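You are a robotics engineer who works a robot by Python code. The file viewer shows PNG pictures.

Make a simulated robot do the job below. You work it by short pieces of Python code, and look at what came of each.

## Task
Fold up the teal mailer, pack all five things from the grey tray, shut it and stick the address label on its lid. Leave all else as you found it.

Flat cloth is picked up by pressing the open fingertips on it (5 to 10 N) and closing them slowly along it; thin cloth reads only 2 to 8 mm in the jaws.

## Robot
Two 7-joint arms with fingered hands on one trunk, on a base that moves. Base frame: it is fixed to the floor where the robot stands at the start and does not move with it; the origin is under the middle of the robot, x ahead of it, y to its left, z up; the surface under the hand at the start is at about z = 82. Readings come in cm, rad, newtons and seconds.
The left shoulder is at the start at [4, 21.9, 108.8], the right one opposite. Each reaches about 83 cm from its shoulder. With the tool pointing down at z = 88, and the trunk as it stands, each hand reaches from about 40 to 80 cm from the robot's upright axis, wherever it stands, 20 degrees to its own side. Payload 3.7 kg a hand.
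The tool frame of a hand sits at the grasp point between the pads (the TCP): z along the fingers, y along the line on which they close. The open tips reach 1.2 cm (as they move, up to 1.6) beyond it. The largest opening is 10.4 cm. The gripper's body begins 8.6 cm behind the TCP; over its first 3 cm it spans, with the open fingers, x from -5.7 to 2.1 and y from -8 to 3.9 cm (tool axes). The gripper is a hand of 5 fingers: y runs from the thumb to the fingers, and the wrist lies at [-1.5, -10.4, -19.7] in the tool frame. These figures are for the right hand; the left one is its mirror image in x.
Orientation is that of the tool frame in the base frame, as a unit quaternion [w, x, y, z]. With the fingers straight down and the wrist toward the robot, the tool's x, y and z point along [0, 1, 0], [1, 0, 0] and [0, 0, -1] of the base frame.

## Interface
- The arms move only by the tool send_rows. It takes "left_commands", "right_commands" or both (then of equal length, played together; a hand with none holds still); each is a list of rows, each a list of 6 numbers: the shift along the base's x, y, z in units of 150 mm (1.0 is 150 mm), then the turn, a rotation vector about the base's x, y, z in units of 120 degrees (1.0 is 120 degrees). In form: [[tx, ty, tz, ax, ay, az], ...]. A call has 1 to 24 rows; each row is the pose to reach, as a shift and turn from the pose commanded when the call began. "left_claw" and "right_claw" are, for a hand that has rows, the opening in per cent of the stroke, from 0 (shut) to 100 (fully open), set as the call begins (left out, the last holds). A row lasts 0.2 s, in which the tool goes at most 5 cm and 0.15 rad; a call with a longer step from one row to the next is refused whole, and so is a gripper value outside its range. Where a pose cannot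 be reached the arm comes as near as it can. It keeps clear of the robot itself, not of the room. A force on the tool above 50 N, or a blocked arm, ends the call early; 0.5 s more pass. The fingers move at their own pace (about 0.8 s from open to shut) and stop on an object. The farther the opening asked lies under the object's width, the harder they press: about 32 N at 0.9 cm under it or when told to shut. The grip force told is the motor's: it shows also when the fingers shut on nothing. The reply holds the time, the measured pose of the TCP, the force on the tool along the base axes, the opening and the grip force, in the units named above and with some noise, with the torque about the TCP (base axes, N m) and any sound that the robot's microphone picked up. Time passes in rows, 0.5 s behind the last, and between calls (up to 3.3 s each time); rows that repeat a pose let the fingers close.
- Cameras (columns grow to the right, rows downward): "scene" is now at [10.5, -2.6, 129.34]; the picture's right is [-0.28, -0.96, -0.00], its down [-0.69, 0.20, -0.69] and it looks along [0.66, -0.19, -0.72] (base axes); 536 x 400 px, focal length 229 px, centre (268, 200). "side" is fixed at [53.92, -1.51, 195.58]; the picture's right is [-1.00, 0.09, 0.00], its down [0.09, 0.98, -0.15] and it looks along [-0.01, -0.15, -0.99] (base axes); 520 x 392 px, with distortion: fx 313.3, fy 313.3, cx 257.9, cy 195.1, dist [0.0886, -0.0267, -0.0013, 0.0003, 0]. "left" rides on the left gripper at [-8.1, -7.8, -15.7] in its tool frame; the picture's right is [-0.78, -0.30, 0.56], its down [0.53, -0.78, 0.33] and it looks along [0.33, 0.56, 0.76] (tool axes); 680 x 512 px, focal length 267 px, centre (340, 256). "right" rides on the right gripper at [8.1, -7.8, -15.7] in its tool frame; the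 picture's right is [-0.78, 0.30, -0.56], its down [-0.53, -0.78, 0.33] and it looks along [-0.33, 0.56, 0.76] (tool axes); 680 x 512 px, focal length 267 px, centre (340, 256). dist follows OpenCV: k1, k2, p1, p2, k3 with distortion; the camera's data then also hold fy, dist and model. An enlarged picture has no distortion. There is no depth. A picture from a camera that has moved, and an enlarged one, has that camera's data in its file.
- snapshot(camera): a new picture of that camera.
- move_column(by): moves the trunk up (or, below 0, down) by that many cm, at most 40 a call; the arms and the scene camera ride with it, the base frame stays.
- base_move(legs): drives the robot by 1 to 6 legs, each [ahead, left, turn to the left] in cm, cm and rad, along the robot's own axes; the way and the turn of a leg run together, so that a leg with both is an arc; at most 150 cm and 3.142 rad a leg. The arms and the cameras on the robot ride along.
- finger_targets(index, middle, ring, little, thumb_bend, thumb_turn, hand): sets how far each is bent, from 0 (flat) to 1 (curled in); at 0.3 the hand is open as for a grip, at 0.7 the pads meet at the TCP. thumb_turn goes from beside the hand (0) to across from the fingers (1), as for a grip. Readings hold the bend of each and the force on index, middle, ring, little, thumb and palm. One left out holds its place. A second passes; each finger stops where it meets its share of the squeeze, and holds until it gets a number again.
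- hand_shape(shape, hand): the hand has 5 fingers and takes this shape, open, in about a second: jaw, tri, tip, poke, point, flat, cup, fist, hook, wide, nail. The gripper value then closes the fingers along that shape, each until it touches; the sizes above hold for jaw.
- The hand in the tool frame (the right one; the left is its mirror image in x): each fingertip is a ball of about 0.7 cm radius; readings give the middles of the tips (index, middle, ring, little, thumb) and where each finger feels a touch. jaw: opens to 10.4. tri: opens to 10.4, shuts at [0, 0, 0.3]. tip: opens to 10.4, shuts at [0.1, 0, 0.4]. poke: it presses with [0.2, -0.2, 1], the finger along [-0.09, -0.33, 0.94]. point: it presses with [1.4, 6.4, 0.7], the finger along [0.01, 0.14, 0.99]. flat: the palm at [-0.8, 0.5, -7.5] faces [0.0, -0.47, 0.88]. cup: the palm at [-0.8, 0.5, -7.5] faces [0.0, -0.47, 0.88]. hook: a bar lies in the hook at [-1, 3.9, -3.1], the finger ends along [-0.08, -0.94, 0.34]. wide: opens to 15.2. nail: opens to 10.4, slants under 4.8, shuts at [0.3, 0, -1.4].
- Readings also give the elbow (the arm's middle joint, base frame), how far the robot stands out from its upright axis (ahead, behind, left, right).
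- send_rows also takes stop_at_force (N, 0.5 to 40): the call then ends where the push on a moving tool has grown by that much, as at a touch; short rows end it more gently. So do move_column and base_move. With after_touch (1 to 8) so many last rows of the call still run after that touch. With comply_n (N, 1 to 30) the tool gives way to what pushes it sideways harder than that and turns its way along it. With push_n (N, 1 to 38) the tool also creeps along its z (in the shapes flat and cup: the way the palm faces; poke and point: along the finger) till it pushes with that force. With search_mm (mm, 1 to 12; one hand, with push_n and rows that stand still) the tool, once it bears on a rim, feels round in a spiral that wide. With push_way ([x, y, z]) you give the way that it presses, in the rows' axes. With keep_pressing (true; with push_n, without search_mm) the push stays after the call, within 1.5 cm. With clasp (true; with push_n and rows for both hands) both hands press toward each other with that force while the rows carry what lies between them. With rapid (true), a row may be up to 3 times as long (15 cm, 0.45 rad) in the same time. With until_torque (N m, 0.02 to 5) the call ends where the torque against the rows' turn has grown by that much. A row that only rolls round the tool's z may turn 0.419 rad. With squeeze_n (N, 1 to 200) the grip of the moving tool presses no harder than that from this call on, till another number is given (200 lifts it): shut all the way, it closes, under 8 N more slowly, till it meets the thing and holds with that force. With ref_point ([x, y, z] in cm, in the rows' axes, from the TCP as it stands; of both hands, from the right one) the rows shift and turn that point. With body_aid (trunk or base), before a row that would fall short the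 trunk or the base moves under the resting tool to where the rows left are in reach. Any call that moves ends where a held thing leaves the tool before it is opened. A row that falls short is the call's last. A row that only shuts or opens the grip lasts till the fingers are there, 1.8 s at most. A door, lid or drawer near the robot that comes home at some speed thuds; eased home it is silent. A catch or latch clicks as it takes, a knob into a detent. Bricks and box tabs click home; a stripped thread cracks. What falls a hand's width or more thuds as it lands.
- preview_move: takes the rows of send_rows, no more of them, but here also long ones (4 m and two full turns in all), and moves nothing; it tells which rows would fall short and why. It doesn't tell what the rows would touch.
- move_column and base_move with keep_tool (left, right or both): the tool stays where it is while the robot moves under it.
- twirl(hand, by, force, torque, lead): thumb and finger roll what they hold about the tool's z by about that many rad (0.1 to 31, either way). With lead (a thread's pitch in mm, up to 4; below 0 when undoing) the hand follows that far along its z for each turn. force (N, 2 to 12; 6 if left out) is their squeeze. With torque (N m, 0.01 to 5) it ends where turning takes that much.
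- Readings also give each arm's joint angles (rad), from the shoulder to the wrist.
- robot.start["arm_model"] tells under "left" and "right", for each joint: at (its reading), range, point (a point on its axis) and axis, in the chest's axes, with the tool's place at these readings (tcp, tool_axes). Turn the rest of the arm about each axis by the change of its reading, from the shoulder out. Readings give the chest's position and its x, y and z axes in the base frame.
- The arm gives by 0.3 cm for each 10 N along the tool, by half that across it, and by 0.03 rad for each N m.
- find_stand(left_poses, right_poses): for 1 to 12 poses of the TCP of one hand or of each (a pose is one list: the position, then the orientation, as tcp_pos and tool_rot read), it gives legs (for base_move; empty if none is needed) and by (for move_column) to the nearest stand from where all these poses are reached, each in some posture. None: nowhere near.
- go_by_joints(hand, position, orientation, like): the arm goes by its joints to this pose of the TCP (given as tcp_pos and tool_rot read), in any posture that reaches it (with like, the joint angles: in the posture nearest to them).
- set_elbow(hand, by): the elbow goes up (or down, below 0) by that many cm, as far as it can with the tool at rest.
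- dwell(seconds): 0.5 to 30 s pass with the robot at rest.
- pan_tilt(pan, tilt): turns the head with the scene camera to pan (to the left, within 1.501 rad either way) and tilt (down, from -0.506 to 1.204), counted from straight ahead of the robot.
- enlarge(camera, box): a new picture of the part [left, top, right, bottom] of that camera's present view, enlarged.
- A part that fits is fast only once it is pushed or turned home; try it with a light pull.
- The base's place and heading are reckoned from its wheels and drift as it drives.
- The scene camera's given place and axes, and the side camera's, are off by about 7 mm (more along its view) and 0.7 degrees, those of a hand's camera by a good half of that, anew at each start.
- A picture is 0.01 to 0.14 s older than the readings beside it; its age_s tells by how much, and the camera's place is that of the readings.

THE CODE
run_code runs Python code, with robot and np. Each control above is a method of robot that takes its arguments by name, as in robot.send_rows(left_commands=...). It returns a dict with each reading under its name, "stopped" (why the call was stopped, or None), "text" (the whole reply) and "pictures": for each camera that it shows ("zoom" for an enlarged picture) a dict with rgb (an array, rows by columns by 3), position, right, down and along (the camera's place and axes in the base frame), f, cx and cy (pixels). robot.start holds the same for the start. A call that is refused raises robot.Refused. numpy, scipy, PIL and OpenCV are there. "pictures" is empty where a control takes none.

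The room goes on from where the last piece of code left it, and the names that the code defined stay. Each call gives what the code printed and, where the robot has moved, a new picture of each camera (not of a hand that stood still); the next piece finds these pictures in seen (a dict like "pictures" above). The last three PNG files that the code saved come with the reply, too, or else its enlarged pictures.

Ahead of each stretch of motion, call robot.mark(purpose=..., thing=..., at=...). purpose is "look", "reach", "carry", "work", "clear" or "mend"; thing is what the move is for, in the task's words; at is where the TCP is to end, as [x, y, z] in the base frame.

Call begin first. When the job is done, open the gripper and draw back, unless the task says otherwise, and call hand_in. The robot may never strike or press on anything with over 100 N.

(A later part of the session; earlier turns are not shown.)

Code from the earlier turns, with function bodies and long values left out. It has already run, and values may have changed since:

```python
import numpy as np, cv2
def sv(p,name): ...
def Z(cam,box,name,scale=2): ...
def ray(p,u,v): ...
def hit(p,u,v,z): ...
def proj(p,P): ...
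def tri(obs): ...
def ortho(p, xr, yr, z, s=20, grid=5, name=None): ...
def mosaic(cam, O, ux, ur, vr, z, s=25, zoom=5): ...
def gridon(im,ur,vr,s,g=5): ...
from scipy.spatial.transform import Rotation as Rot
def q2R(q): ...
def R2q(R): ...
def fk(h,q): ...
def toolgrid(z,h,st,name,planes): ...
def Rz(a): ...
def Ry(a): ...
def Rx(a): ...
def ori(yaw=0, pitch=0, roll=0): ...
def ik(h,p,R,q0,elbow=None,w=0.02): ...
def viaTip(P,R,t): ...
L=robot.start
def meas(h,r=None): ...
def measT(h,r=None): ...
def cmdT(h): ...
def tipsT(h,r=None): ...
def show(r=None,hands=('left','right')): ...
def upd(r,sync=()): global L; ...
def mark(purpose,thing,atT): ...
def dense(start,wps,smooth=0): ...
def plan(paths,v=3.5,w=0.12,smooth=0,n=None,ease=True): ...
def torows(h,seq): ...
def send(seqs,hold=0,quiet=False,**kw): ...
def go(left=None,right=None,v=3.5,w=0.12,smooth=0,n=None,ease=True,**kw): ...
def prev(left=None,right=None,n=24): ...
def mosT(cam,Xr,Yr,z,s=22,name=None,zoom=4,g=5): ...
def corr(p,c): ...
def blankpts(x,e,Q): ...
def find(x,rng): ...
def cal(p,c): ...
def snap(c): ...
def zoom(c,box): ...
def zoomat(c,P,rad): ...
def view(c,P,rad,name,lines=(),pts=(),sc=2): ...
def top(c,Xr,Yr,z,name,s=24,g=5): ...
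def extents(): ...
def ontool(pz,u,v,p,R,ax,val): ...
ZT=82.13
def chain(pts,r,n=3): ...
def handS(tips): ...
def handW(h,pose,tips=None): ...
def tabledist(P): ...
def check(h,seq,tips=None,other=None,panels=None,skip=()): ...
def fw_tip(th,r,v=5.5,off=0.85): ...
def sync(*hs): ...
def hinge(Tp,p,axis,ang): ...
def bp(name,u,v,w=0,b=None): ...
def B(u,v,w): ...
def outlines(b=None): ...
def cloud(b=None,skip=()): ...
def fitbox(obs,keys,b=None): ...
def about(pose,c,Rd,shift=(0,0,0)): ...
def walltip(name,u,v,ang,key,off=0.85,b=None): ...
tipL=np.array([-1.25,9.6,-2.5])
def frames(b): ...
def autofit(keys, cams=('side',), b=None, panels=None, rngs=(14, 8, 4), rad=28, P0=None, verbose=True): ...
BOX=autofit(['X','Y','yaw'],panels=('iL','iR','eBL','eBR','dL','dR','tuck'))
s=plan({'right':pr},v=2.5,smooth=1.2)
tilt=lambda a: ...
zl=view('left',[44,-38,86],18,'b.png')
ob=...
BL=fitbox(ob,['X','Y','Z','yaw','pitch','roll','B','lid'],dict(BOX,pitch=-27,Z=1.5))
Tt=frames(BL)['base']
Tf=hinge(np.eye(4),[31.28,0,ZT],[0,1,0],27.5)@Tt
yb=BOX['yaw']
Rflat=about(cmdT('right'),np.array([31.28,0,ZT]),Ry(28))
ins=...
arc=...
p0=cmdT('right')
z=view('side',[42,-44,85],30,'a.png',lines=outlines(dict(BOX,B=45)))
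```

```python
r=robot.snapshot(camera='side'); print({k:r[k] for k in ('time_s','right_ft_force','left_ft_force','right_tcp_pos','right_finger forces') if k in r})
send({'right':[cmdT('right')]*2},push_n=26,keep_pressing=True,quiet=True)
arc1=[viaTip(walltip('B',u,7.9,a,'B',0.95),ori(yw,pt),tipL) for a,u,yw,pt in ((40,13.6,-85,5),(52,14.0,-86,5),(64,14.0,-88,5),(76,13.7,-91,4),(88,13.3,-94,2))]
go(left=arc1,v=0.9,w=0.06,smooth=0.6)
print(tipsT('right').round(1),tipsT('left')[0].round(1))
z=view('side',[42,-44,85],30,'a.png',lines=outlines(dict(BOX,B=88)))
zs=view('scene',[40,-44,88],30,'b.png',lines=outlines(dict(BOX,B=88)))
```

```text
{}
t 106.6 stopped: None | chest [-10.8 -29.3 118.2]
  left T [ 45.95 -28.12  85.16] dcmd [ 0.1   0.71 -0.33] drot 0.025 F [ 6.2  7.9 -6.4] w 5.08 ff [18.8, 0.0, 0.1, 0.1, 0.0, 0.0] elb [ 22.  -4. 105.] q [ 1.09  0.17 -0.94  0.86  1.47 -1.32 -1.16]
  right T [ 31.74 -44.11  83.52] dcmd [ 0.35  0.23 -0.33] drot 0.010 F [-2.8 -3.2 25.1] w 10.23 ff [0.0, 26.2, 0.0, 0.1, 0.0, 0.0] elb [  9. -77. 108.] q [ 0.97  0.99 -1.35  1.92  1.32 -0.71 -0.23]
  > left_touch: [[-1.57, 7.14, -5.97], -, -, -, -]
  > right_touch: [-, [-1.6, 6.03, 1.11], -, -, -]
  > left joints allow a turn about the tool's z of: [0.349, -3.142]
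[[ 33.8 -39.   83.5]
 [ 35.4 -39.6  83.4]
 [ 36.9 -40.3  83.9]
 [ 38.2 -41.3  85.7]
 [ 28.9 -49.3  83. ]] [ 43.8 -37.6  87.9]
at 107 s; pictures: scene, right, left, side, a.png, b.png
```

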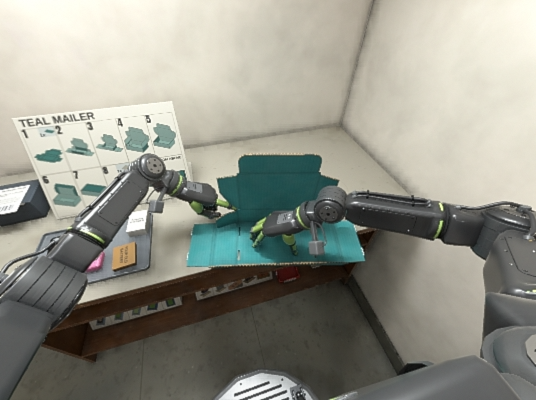

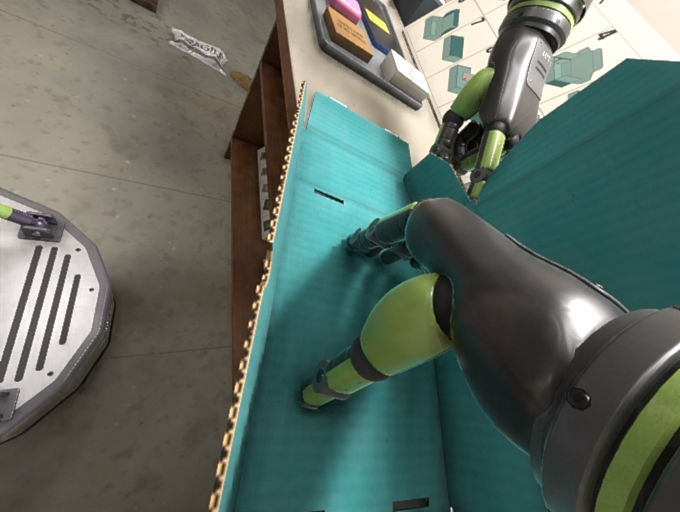

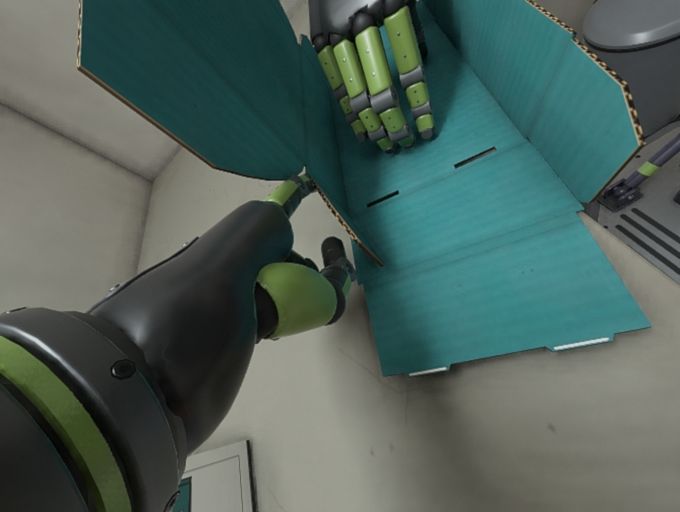

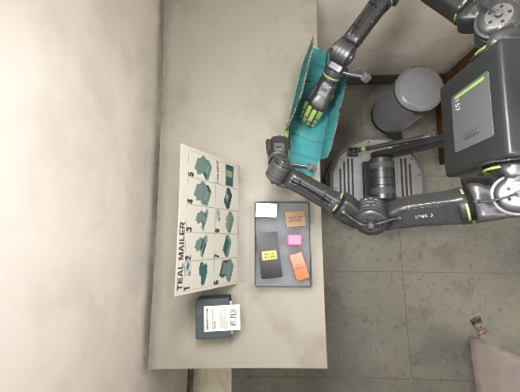

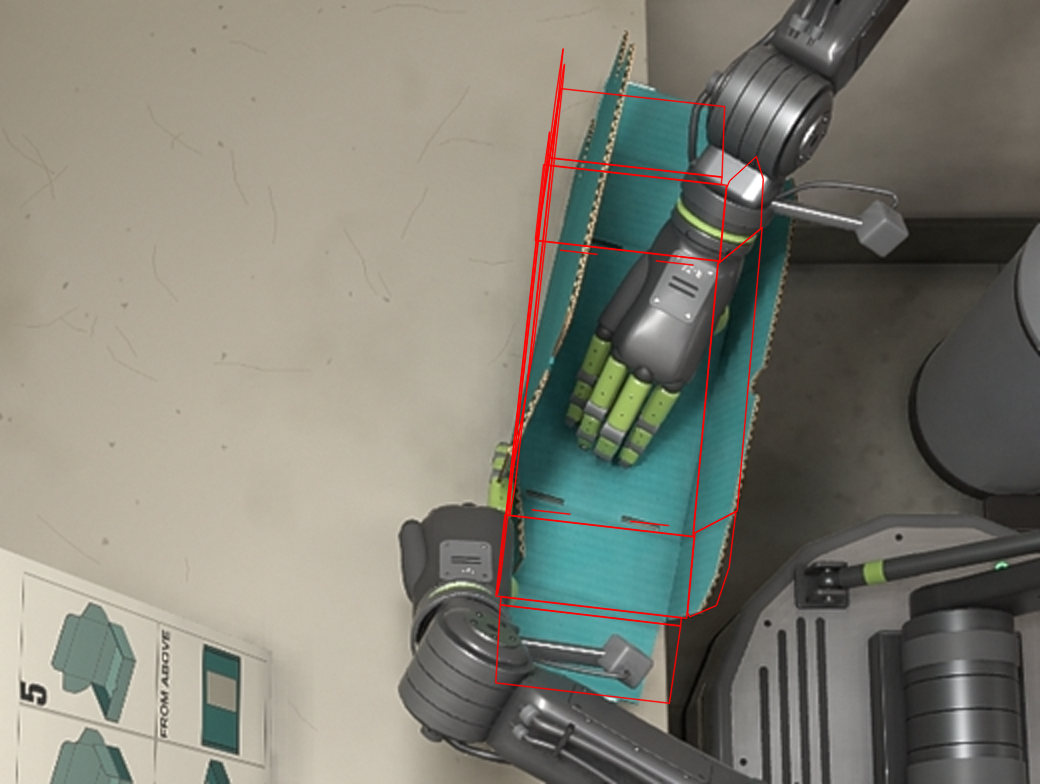

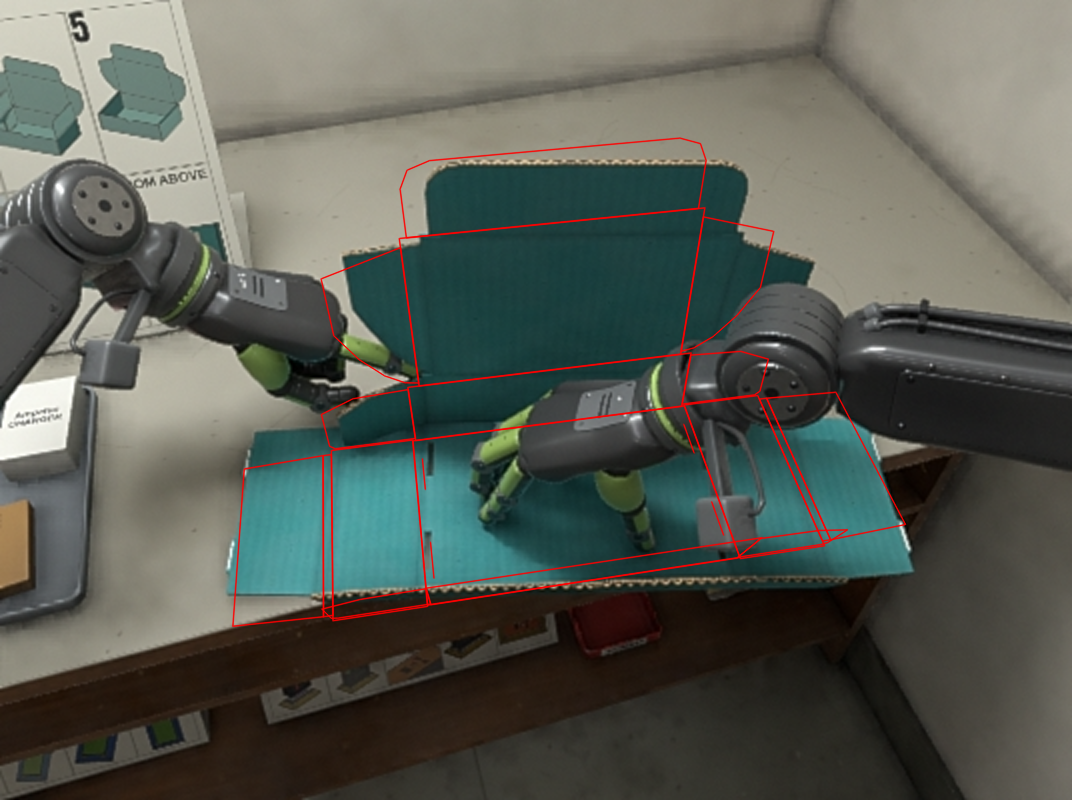

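```python
sl=cal(seen['left'],'left'); sr=cal(seen['right'],'right')
ob=[(z,545,498,'base',3.78,10.66),(z,641,522,'base',-3.78,10.66),(sl,383,199,'base',3.78,10.66),(sl,475,158,'base',-3.78,10.66),(sl,384,375,'iL',6.54,24.4),(sl,650,327,'iL',-6.54,24.4),(sr,329,196,'base',-3.78,10.66),(sr,410,504,'base',3.78,-10.66),(zs,912,573,'iR',-6.54,-24.4),(zs,228,594,'iL',-6.54,24.4),(sl,303,170,'B',13.6,10.2),(zs,420,237,'lid',27.44,10.2),(zs,742,232,'lid',27.44,-10.2),(sl,382,265,'eBL',11.64,17.75),(sl,79,68,'dL',24.8,15.58)]
BL=fitbox(ob,['X','Y','Z','yaw','pitch','B','lid','eBL','dL'],dict(BOX,B=88,yaw=-13,eBL=10))
Ti=np.linalg.inv(frames(BL)['B']); print((Ti@np.r_[tipsT('left')[0],1]).round(1), (np.linalg.inv(frames(BL)['base'])@np.c_[tipsT('right'),np.ones(5)].T).T.round(1))
zl=view('left',tipsT('left')[0],6,'b.png',lines=outlines(BL))
```

```text
{'X': 34.0, 'Y': -45.15, 'Z': 0.58, 'yaw': -14.04, 'pitch': -4.98, 'B': 90.89, 'lid': -3.09, 'eBL': 21.88, 'dL': -8.86} res [0.03 0.2  0.25 0.2  0.25 0.26 0.09 0.24 0.36 0.07 0.6  0.39 0.2  1.43
 0.38]
[11.6  9.7 -1.   1. ] [[-1.6  5.9  0.9  1. ]
 [ 0.1  5.7  0.6  1. ]
 [ 1.7  5.4  1.   1. ]
 [ 3.4  4.8  2.6  1. ]
 [-4.  -5.3  0.6  1. ]]
at 107 s; pictures: b.png
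```

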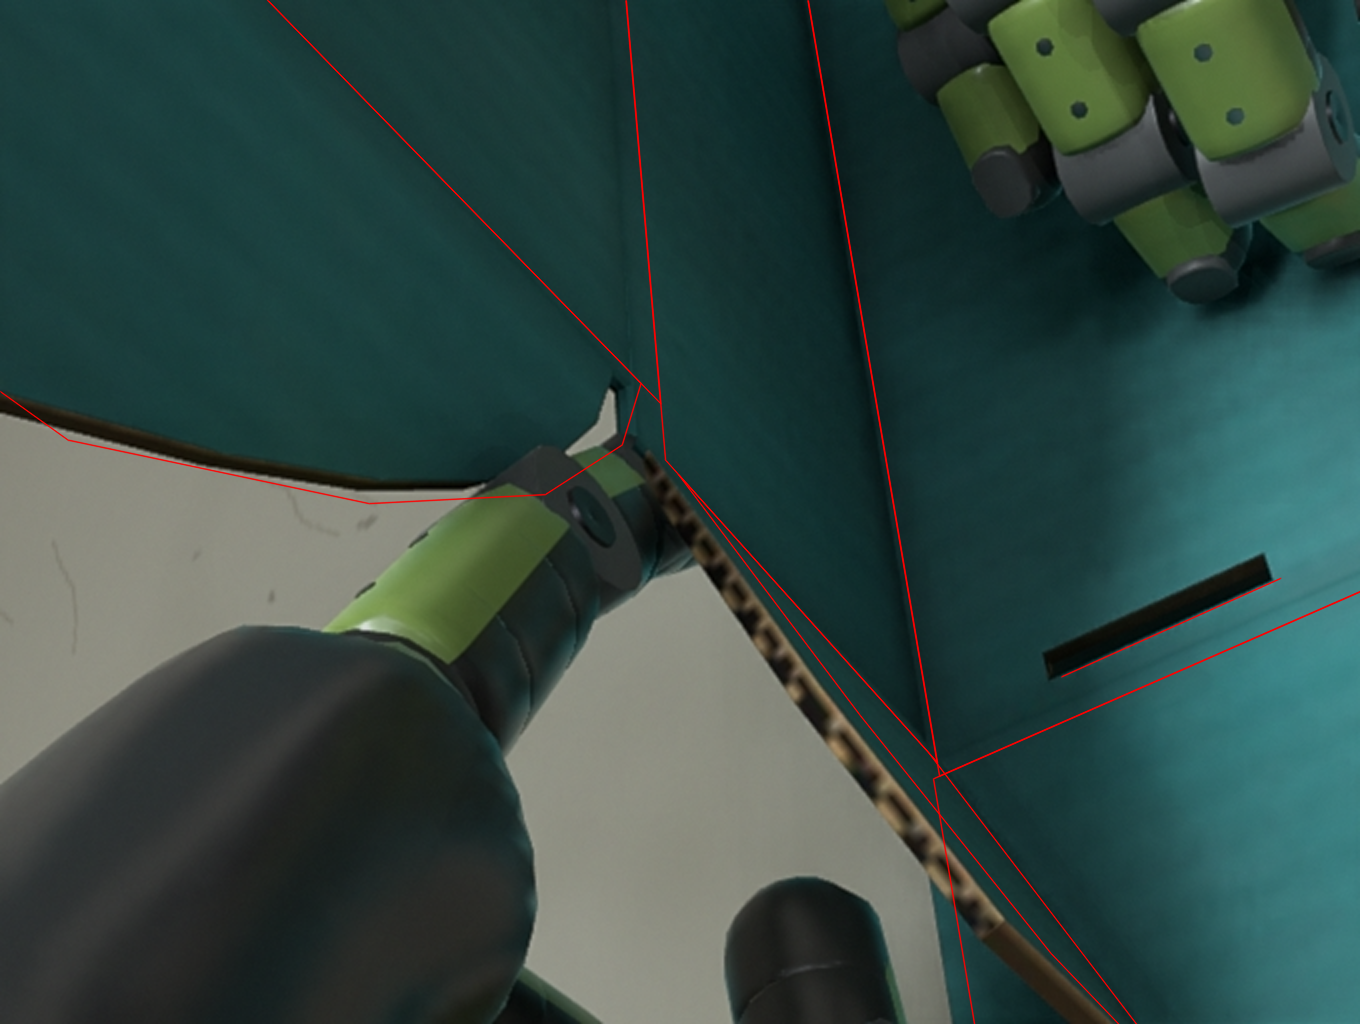

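```python
BOX.update(X=34.15,Y=-45.15,yaw=-14.0,Z=0.,pitch=0.,B=90.,eBL=15.)
mark('work','back wall of the teal mailer',[43,-27,83])
arc2=[viaTip(walltip('B',u,9.6,a,'B',0.9),ori(yw,pt),tipL) for a,u,yw,pt in ((86,11.9,-98,10),(96,12.1,-101,10),(106,12.3,-103,8))]
arc3=[viaTip(walltip('B',u,9.2,a,'B',0.8),ori(yw,pt),tipL) for a,u,yw,pt in ((116,12.3,-105,4),(126,12.3,-107,0),(136,12.3,-108,-4))]
prev(left=arc2+arc3)
go(left=arc2,v=0.7,w=0.06,smooth=0.4)
print(tipsT('right').round(1),tipsT('left')[0].round(1))
z=view('side',[38,-44,85],26,'a.png',lines=outlines(dict(BOX,B=105)))
zl=view('left',tipsT('left')[0],9,'b.png',lines=outlines(dict(BOX,B=105)))
```

```text
every row is in reach
left fingertips at the last pose, as now bent (base frame): [[36.2, -40.4, 86.4], [42.7, -32.2, 90.3], [44.1, -32.5, 90.9], [45.1, -33.1, 91.3], [39.1, -34.5, 86.8]]
t 108.8 stopped: None | chest [-11.1 -29.2 118.2]
  left T [ 46.28 -28.52  83.63] dcmd [0.11 0.27 0.03] drot 0.010 F [ 5.3 -1.2  1.2] w 4.76 ff [5.5, 0.0, 0.0, 0.0, 0.1, 0.0] elb [ 23.  -8. 106.] q [ 1.14  0.04 -0.86  0.48  1.57 -1.41 -1.56]
  right T [ 31.9  -44.28  83.26] dcmd [ 0.52  0.07 -0.59] drot 0.024 F [-1.3  0.4 25. ] w 10.29 ff [0.0, 17.0, 0.0, 0.0, 9.0, 0.0] elb [  9. -76. 108.] q [ 0.98  0.97 -1.36  1.91  1.32 -0.74 -0.21]
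  > left_touch: [[-1.09, 8.71, -2.4], -, -, -, -]
  > right_touch: [-, [-1.23, 6.2, 1.25], -, -, [-0.01, -5.98, 0.76]]
  > left joints allow a turn about the tool's z of: [0.0, -3.316]
[[ 34.  -39.2  83.2]
 [ 35.7 -39.6  83.2]
 [ 37.1 -40.5  83.5]
 [ 38.5 -41.5  85.3]
 [ 29.1 -49.5  82.9]] [ 43.7 -37.1  86.9]
at 109 s; pictures: scene, left, side, a.png, b.png
```

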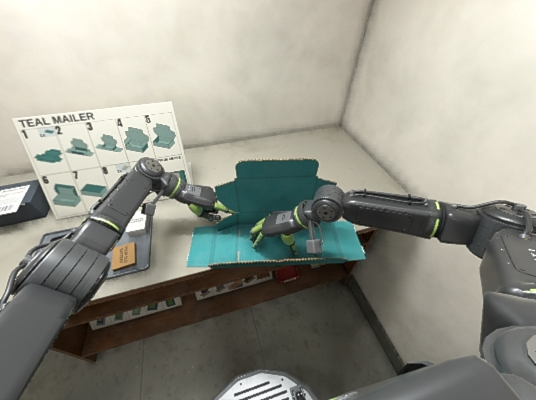

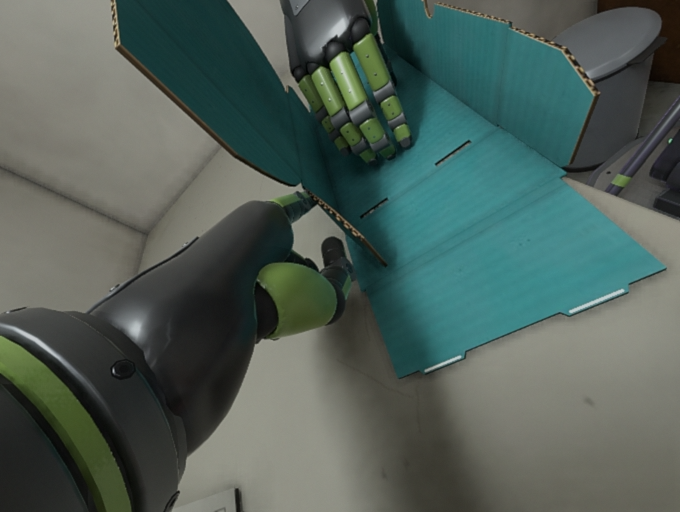

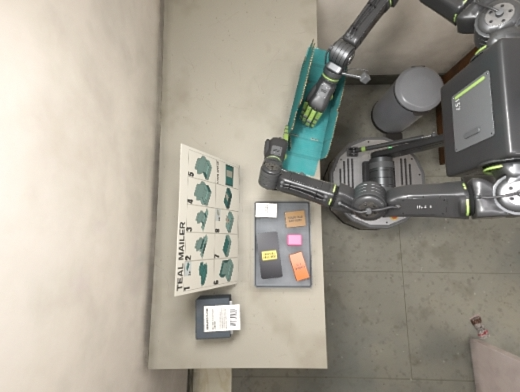

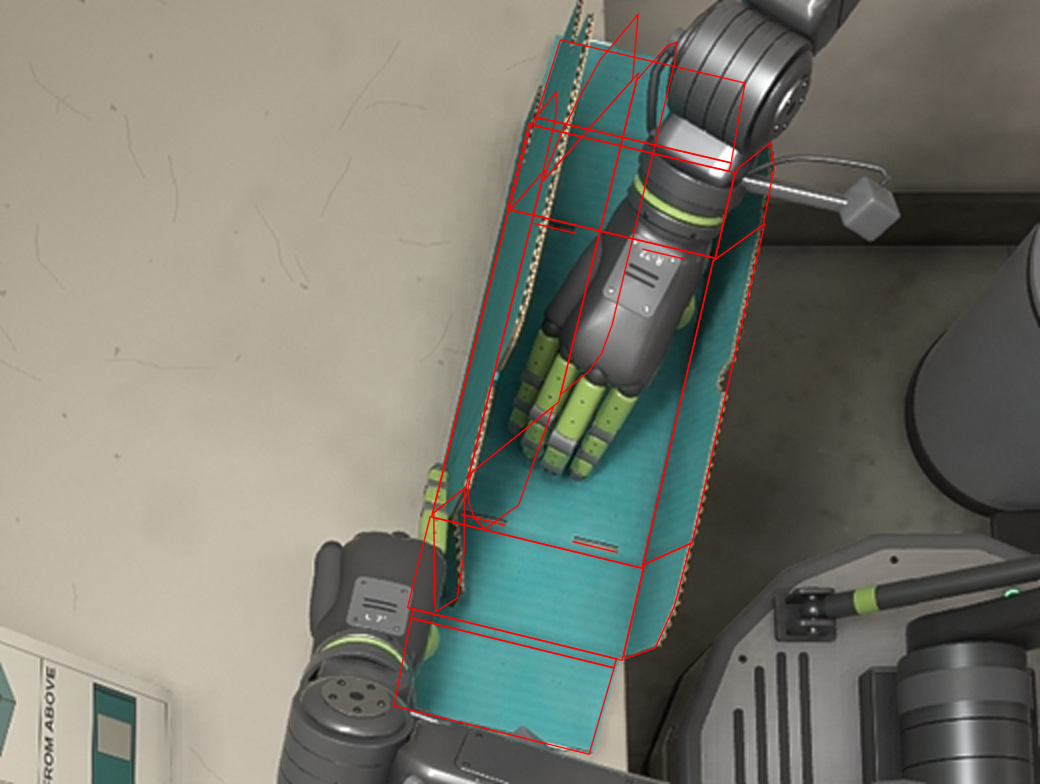

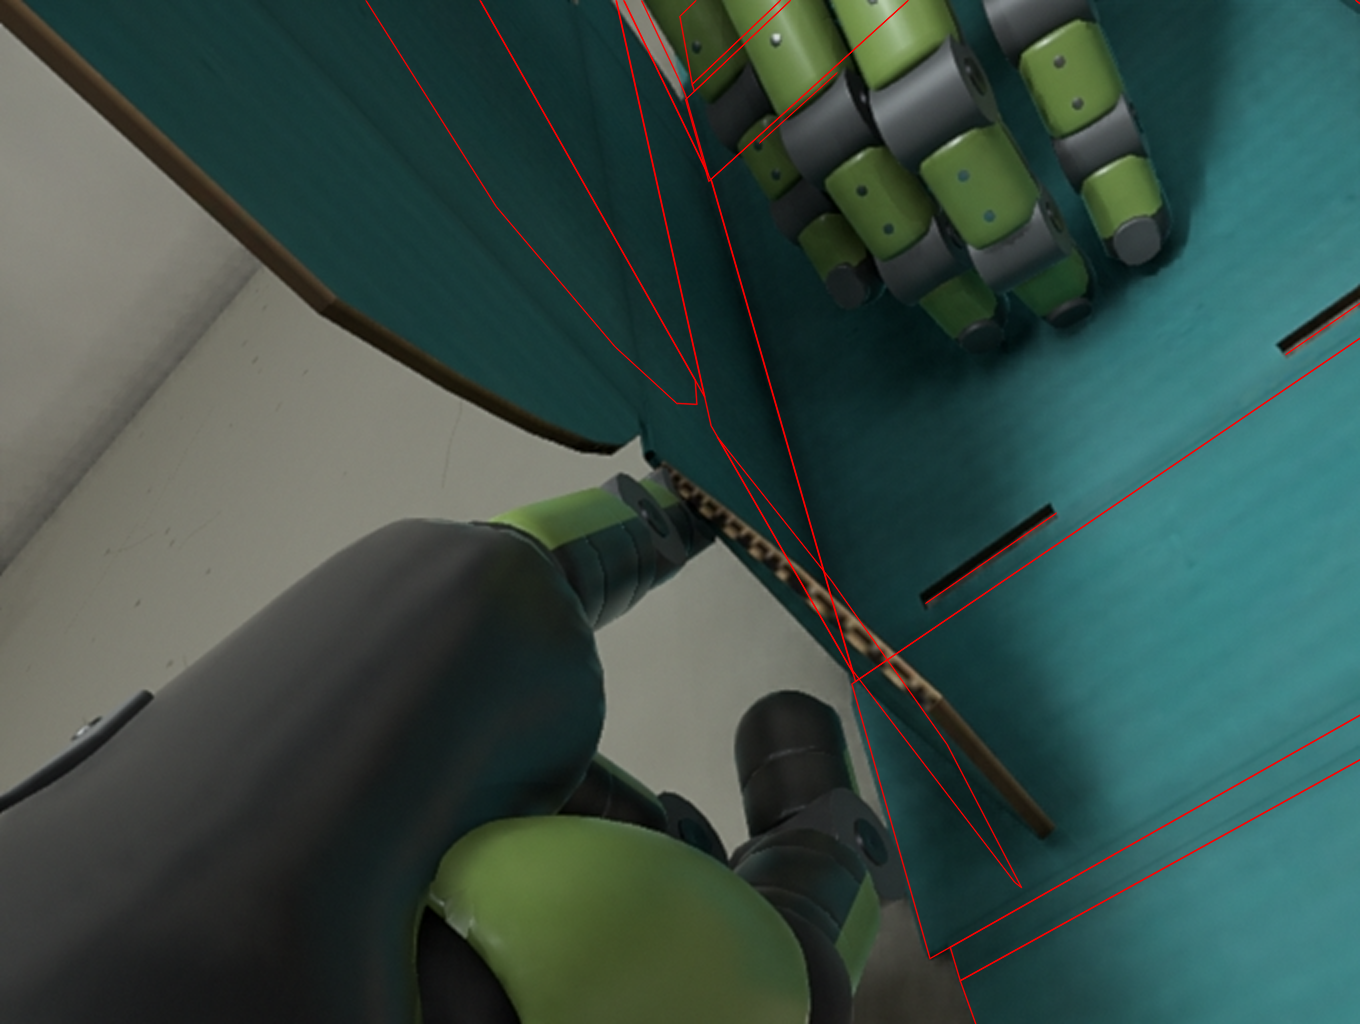

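```python
zs=view('scene',B(5,13,3),9,'a.png')
zr=view('right',B(5,13,3),10,'b.png')
z2=view('side',B(5,13,3),10,'c.png')
```

```text
at 109 s; pictures: a.png, b.png, c.png
```

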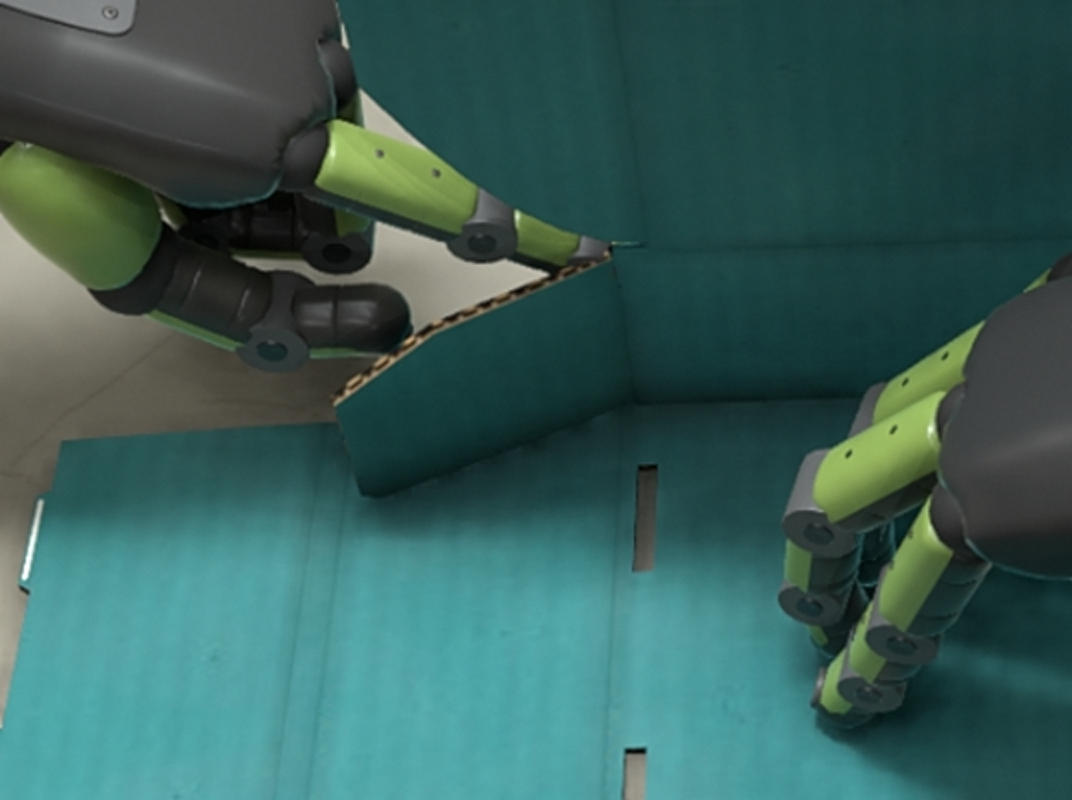

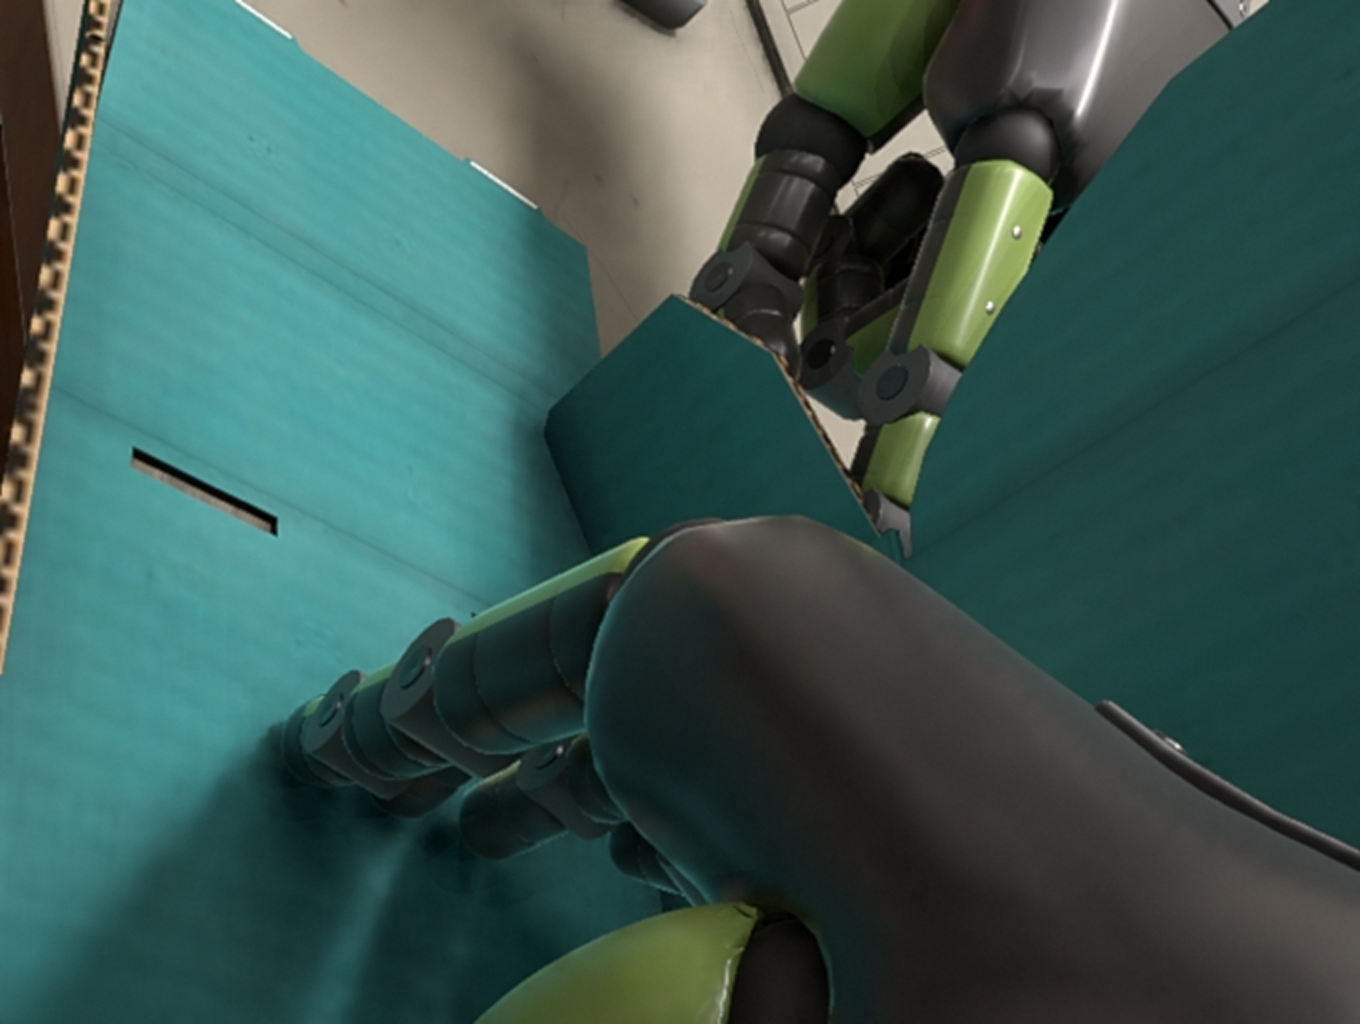

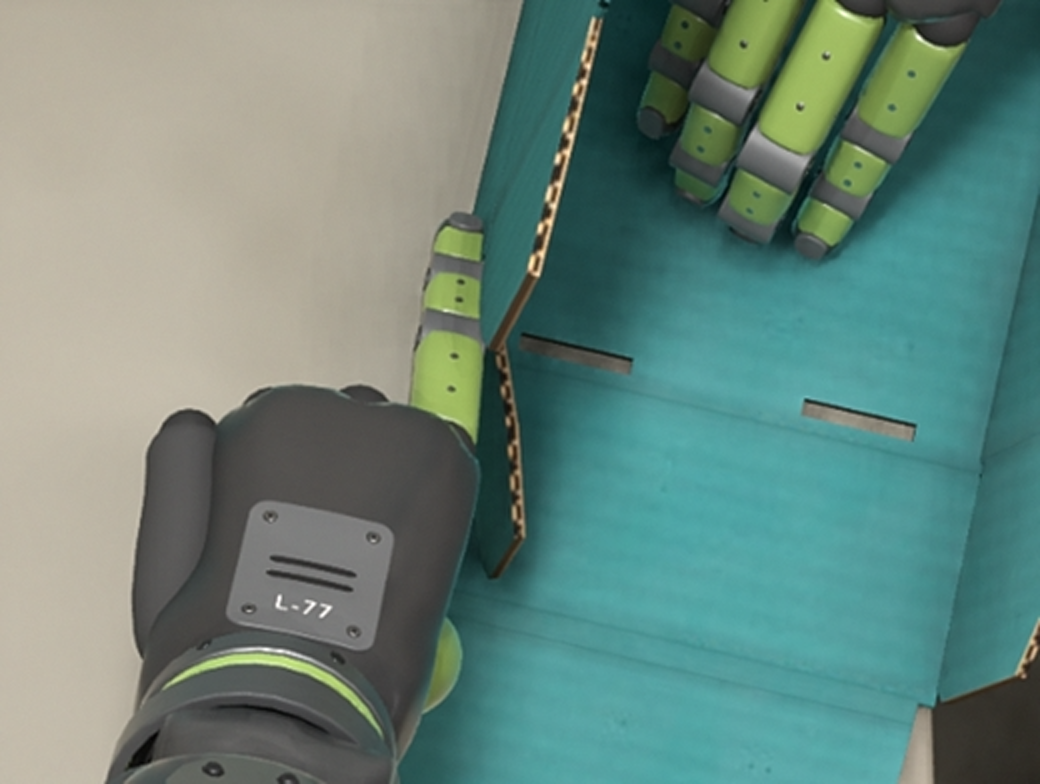

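```python
sync('right'); p0=cmdT('right'); ti=tipsT('right'); c=ti[0]-[0,0,0.7]; yax=p0[1][:,1]; xax=p0[1][:,0]
def Rax(a,deg): return Rot.from_rotvec(np.array(a)/np.linalg.norm(a)*np.radians(deg)).as_matrix()
def leanR(f):
    q=about(p0,c,Rax(yax,-22*f)); q2=about(q,c,Rax(xax,2.0*f))
    if handW('right',q2)[0][-1][2]<handW('right',q)[0][-1][2]: q2=about(q,c,Rax(xax,-2.0*f))
    return q2
arc3=[viaTip(walltip('B',u,9.2,a,'B',0.8),ori(yw,pt),tipL) for a,u,yw,pt in ((114,12.3,-104,6),(124,12.3,-106,2),(134,12.3,-108,-2),(143,12.3,-109,-5))]
pr=[leanR(0.35),leanR(0.7),leanR(1)]
check('right',pr[-1:],other=arc3[-1:],panels=cloud(dict(BOX,B=132),skip=('base',)))
prev(left=arc3,right=pr)
```

```text
0 table 0.2 index | other 3.6 ring/index | -4.0 body/tuck, -2.3 body/lid, -0.7 little/lid
every row is in reach
left fingertips at the last pose, as now bent (base frame): [[36.9, -40.3, 85.4], [42.3, -32.2, 90.0], [43.8, -32.6, 90.6], [44.7, -33.1, 91.0], [38.7, -34.4, 86.5]]
right fingertips at the last pose, as now bent (base frame): [[29.6, -42.2, 81.4], [31.2, -42.6, 81.9], [32.3, -43.4, 82.9], [32.9, -44.0, 85.2], [23.5, -51.8, 82.1]]
at 109 s; pictures: scene, side
```

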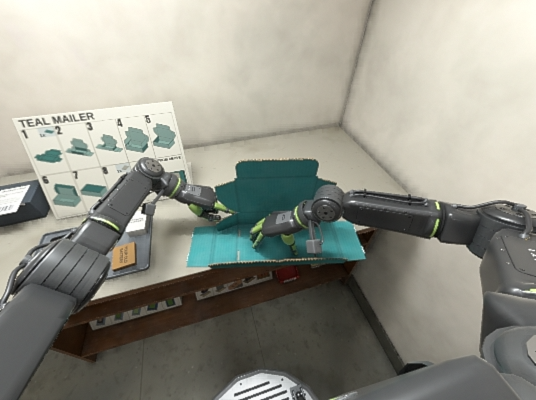

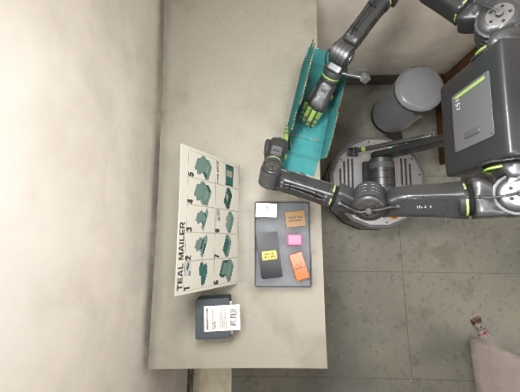

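```python
sr_=plan({'right':pr},n=7,ease=False)['right']; sl_=plan({'left':arc3},n=10,ease=False)['left']
send({'left':sl_,'right':sr_+[sr_[-1]]*3},hold=5)
print(tipsT('right').round(1),tipsT('left')[0].round(1))
z=view('side',[38,-44,85],26,'a.png',lines=outlines(dict(BOX,B=130)))
zl=view('left',tipsT('left')[0],10,'b.png',lines=outlines(dict(BOX,B=130,eBL=3)))
```

```text
t 112.3 stopped: None | chest [-11.  -29.3 118.1]
  left T [ 44.61 -27.98  84.82] dcmd [0.44 0.26 0.52] drot 0.052 F [12.1  1.   7.3] w 5.44 ff [14.3, 0.0, 0.0, 0.1, 0.1, 0.1] elb [ 22.  -6. 106.] q [ 1.13  0.09 -0.96  0.75  1.45 -1.46 -1.36]
  right T [ 31.16 -43.77  83.46] dcmd [-0.38  0.28 -0.15] drot 0.025 F [-3.6 -0.5 23.5] w 9.86 ff [18.7, 1.2, 0.1, 0.0, 3.0, 0.0] elb [  8. -76. 106.] q [ 0.86  0.97 -1.35  2.16  0.57 -0.86  0.18]
  > left_touch: [[-0.03, 10.1, -2.81], -, -, -, -]
  > right_touch: [[1.04, 6.59, 0.59], [-0.56, 6.14, 1.23], -, -, [0.44, -6.18, 0.79]]
  > left joints allow a turn about the tool's z of: [0.175, -3.142]
  > right joints allow a turn about the tool's z of: [2.443, -4.014]
[[ 33.7 -38.2  83.2]
 [ 34.9 -39.2  83.6]
 [ 36.2 -39.9  84.6]
 [ 36.9 -40.5  86.9]
 [ 28.2 -49.   83.1]] [ 42.1 -37.5  87.3]
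at 112 s; pictures: scene, right, left, side, a.png, b.png
```

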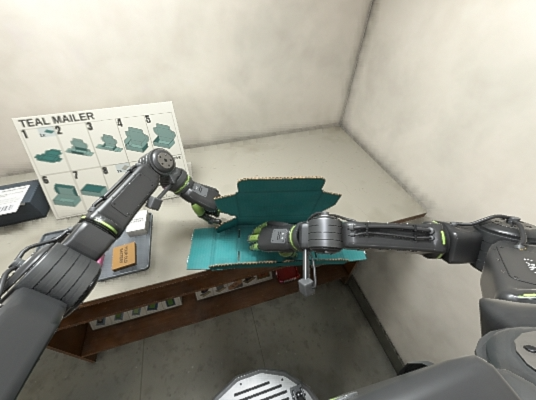

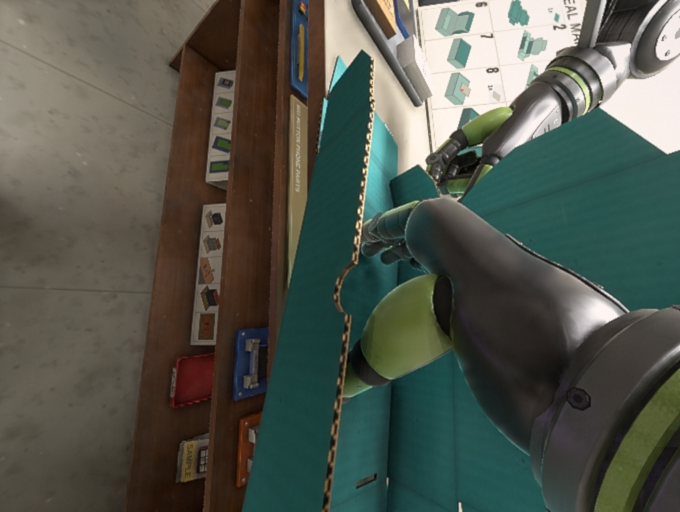

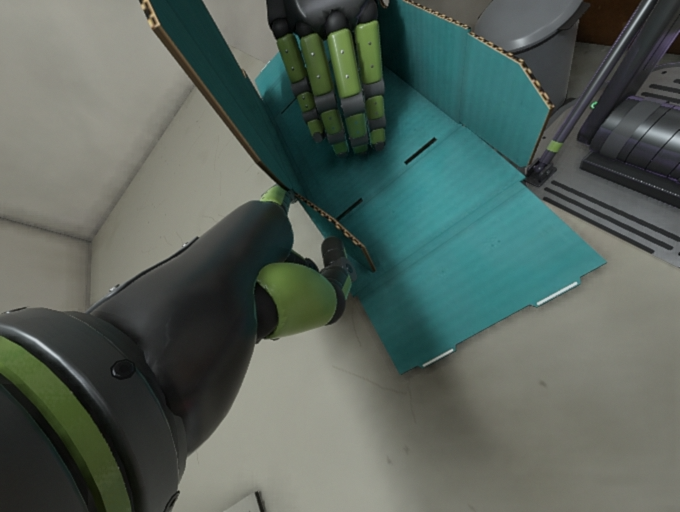

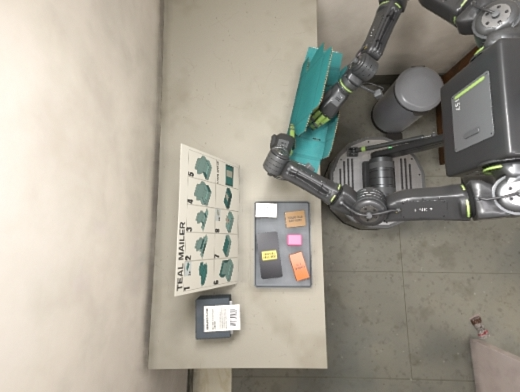

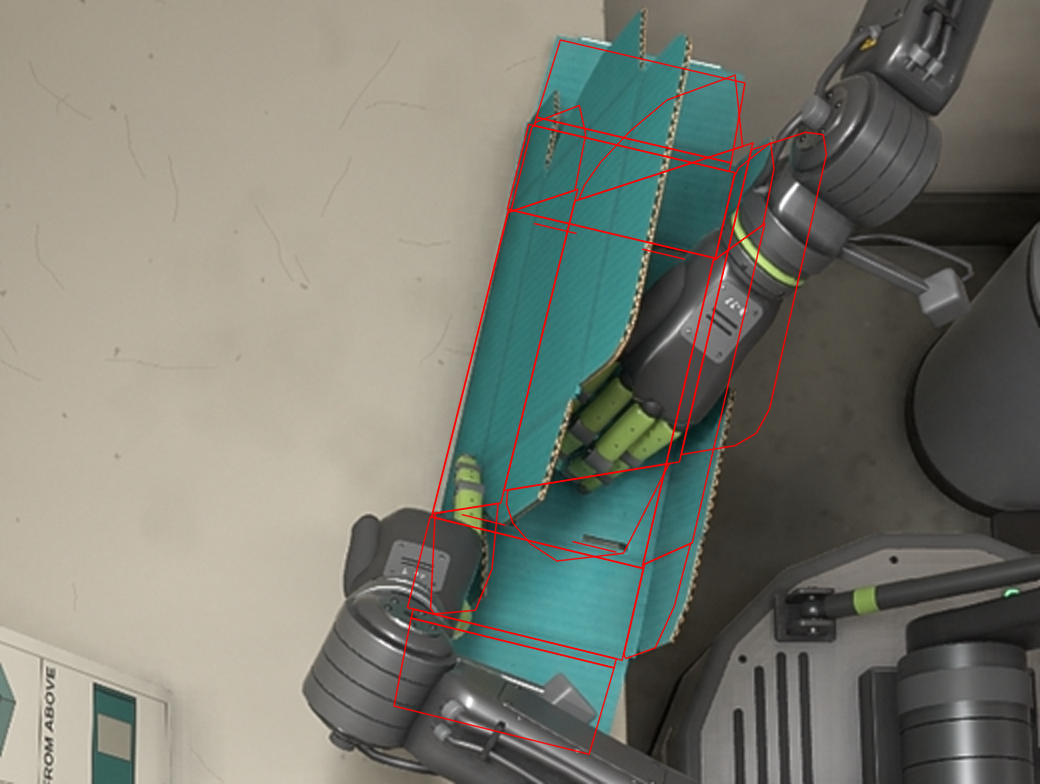

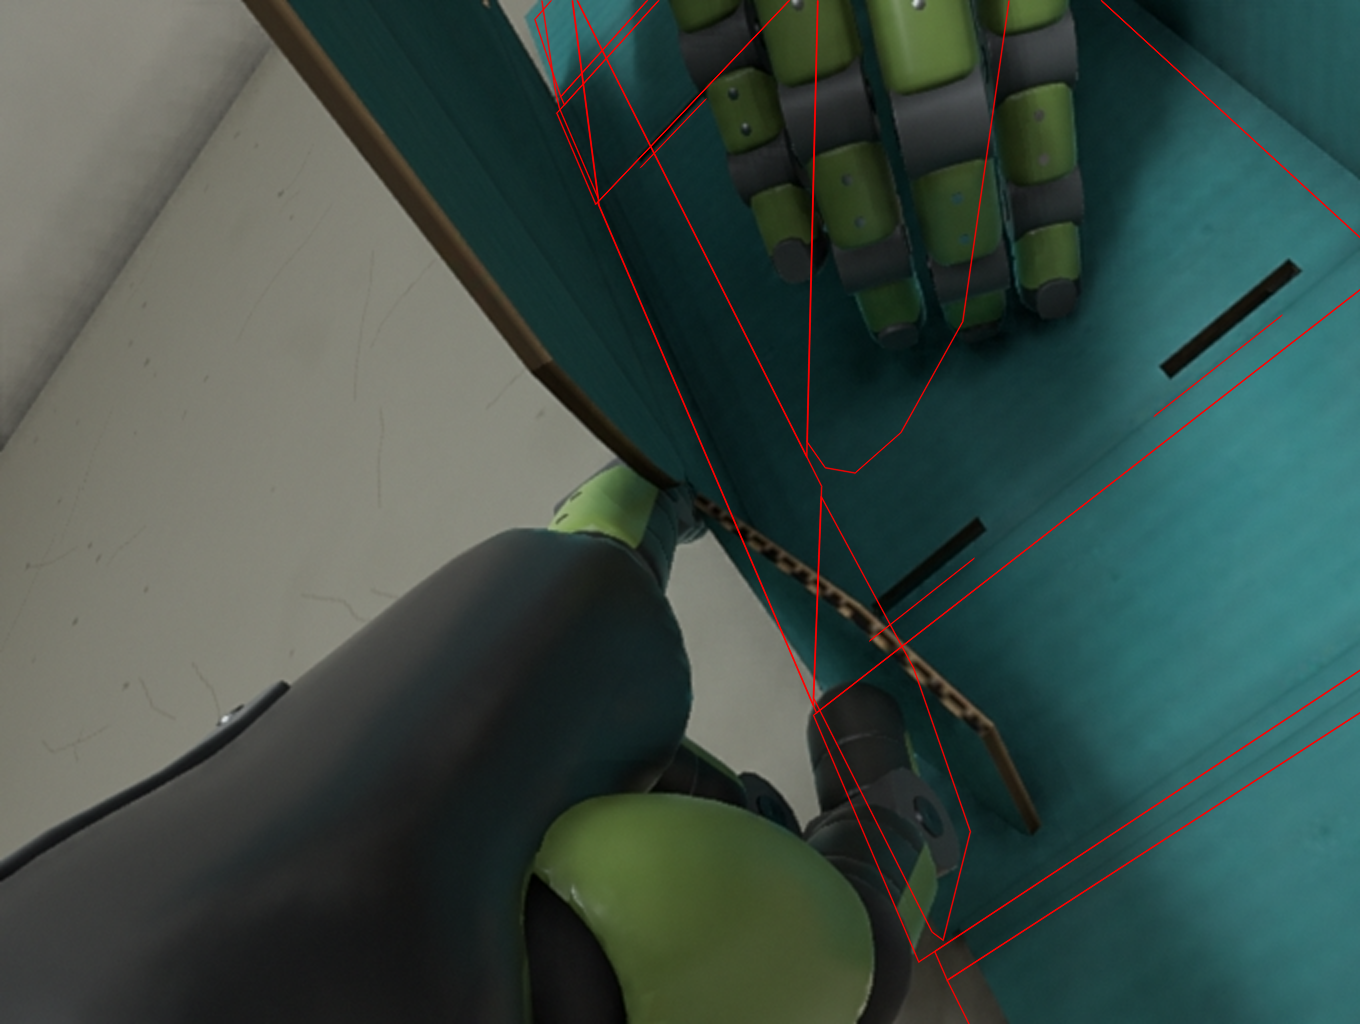

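```python
p,R=cmdT('left'); d=Rz(-14)@np.array([-1.7,0,-0.7])
go(left=[(p+d,R)],v=0.4,ease=False,hold=3,stop_at_force=8)
print(tipsT('right').round(1),tipsT('left')[0].round(1))
z=view('side',[38,-44,85],26,'a.png',lines=outlines(dict(BOX,B=122)))
zs=view('scene',B(5,13,3),9,'b.png')
```

```text
t 113.5 stopped: stopped in row 4 (left hand): the force on the tool changed by as much as was asked; the commanded pose now lies on the row's line, as far along as the tool got | chest [-10.8 -29.5 118.2]
  left T [ 44.19 -28.34  85.  ] dcmd [0. 0. 0.] drot 0.000 F [4.4 0.1 1.4] w 5.59 ff [4.8, 0.0, 0.0, 0.0, 0.1, 0.0] elb [ 22.  -5. 105.] q [ 1.11  0.12 -0.95  0.81  1.45 -1.46 -1.32]
  right T [ 31.11 -43.44  83.71] dcmd [-0.44  0.6   0.1 ] drot 0.038 F [-3.6 -0.3  7.8] w 10.33 ff [7.8, 0.1, 0.0, 0.0, 0.1, 0.1] elb [  7. -77. 106.] q [ 0.86  0.98 -1.34  2.17  0.57 -0.84  0.18]
  > left_touch: [[-1.46, 10.43, -3.13], -, -, -, -]
  > right_touch: [[1.25, 5.3, 1.2], -, -, -, -]
  > left joints allow a turn about the tool's z of: [0.349, -3.142]
  > stopped in row 4 (left hand): the force on the tool changed by as much as was asked; the commanded pose now lies on the row's line, as far along as the tool got
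[[ 32.9 -39.1  83. ]
 [ 35.  -38.8  84. ]
 [ 36.1 -39.5  84.9]
 [ 36.8 -40.2  87.2]
 [ 28.3 -48.4  83.2]] [ 40.6 -37.9  87.7]
at 115 s; pictures: scene, right, left, side, a.png, b.png
```

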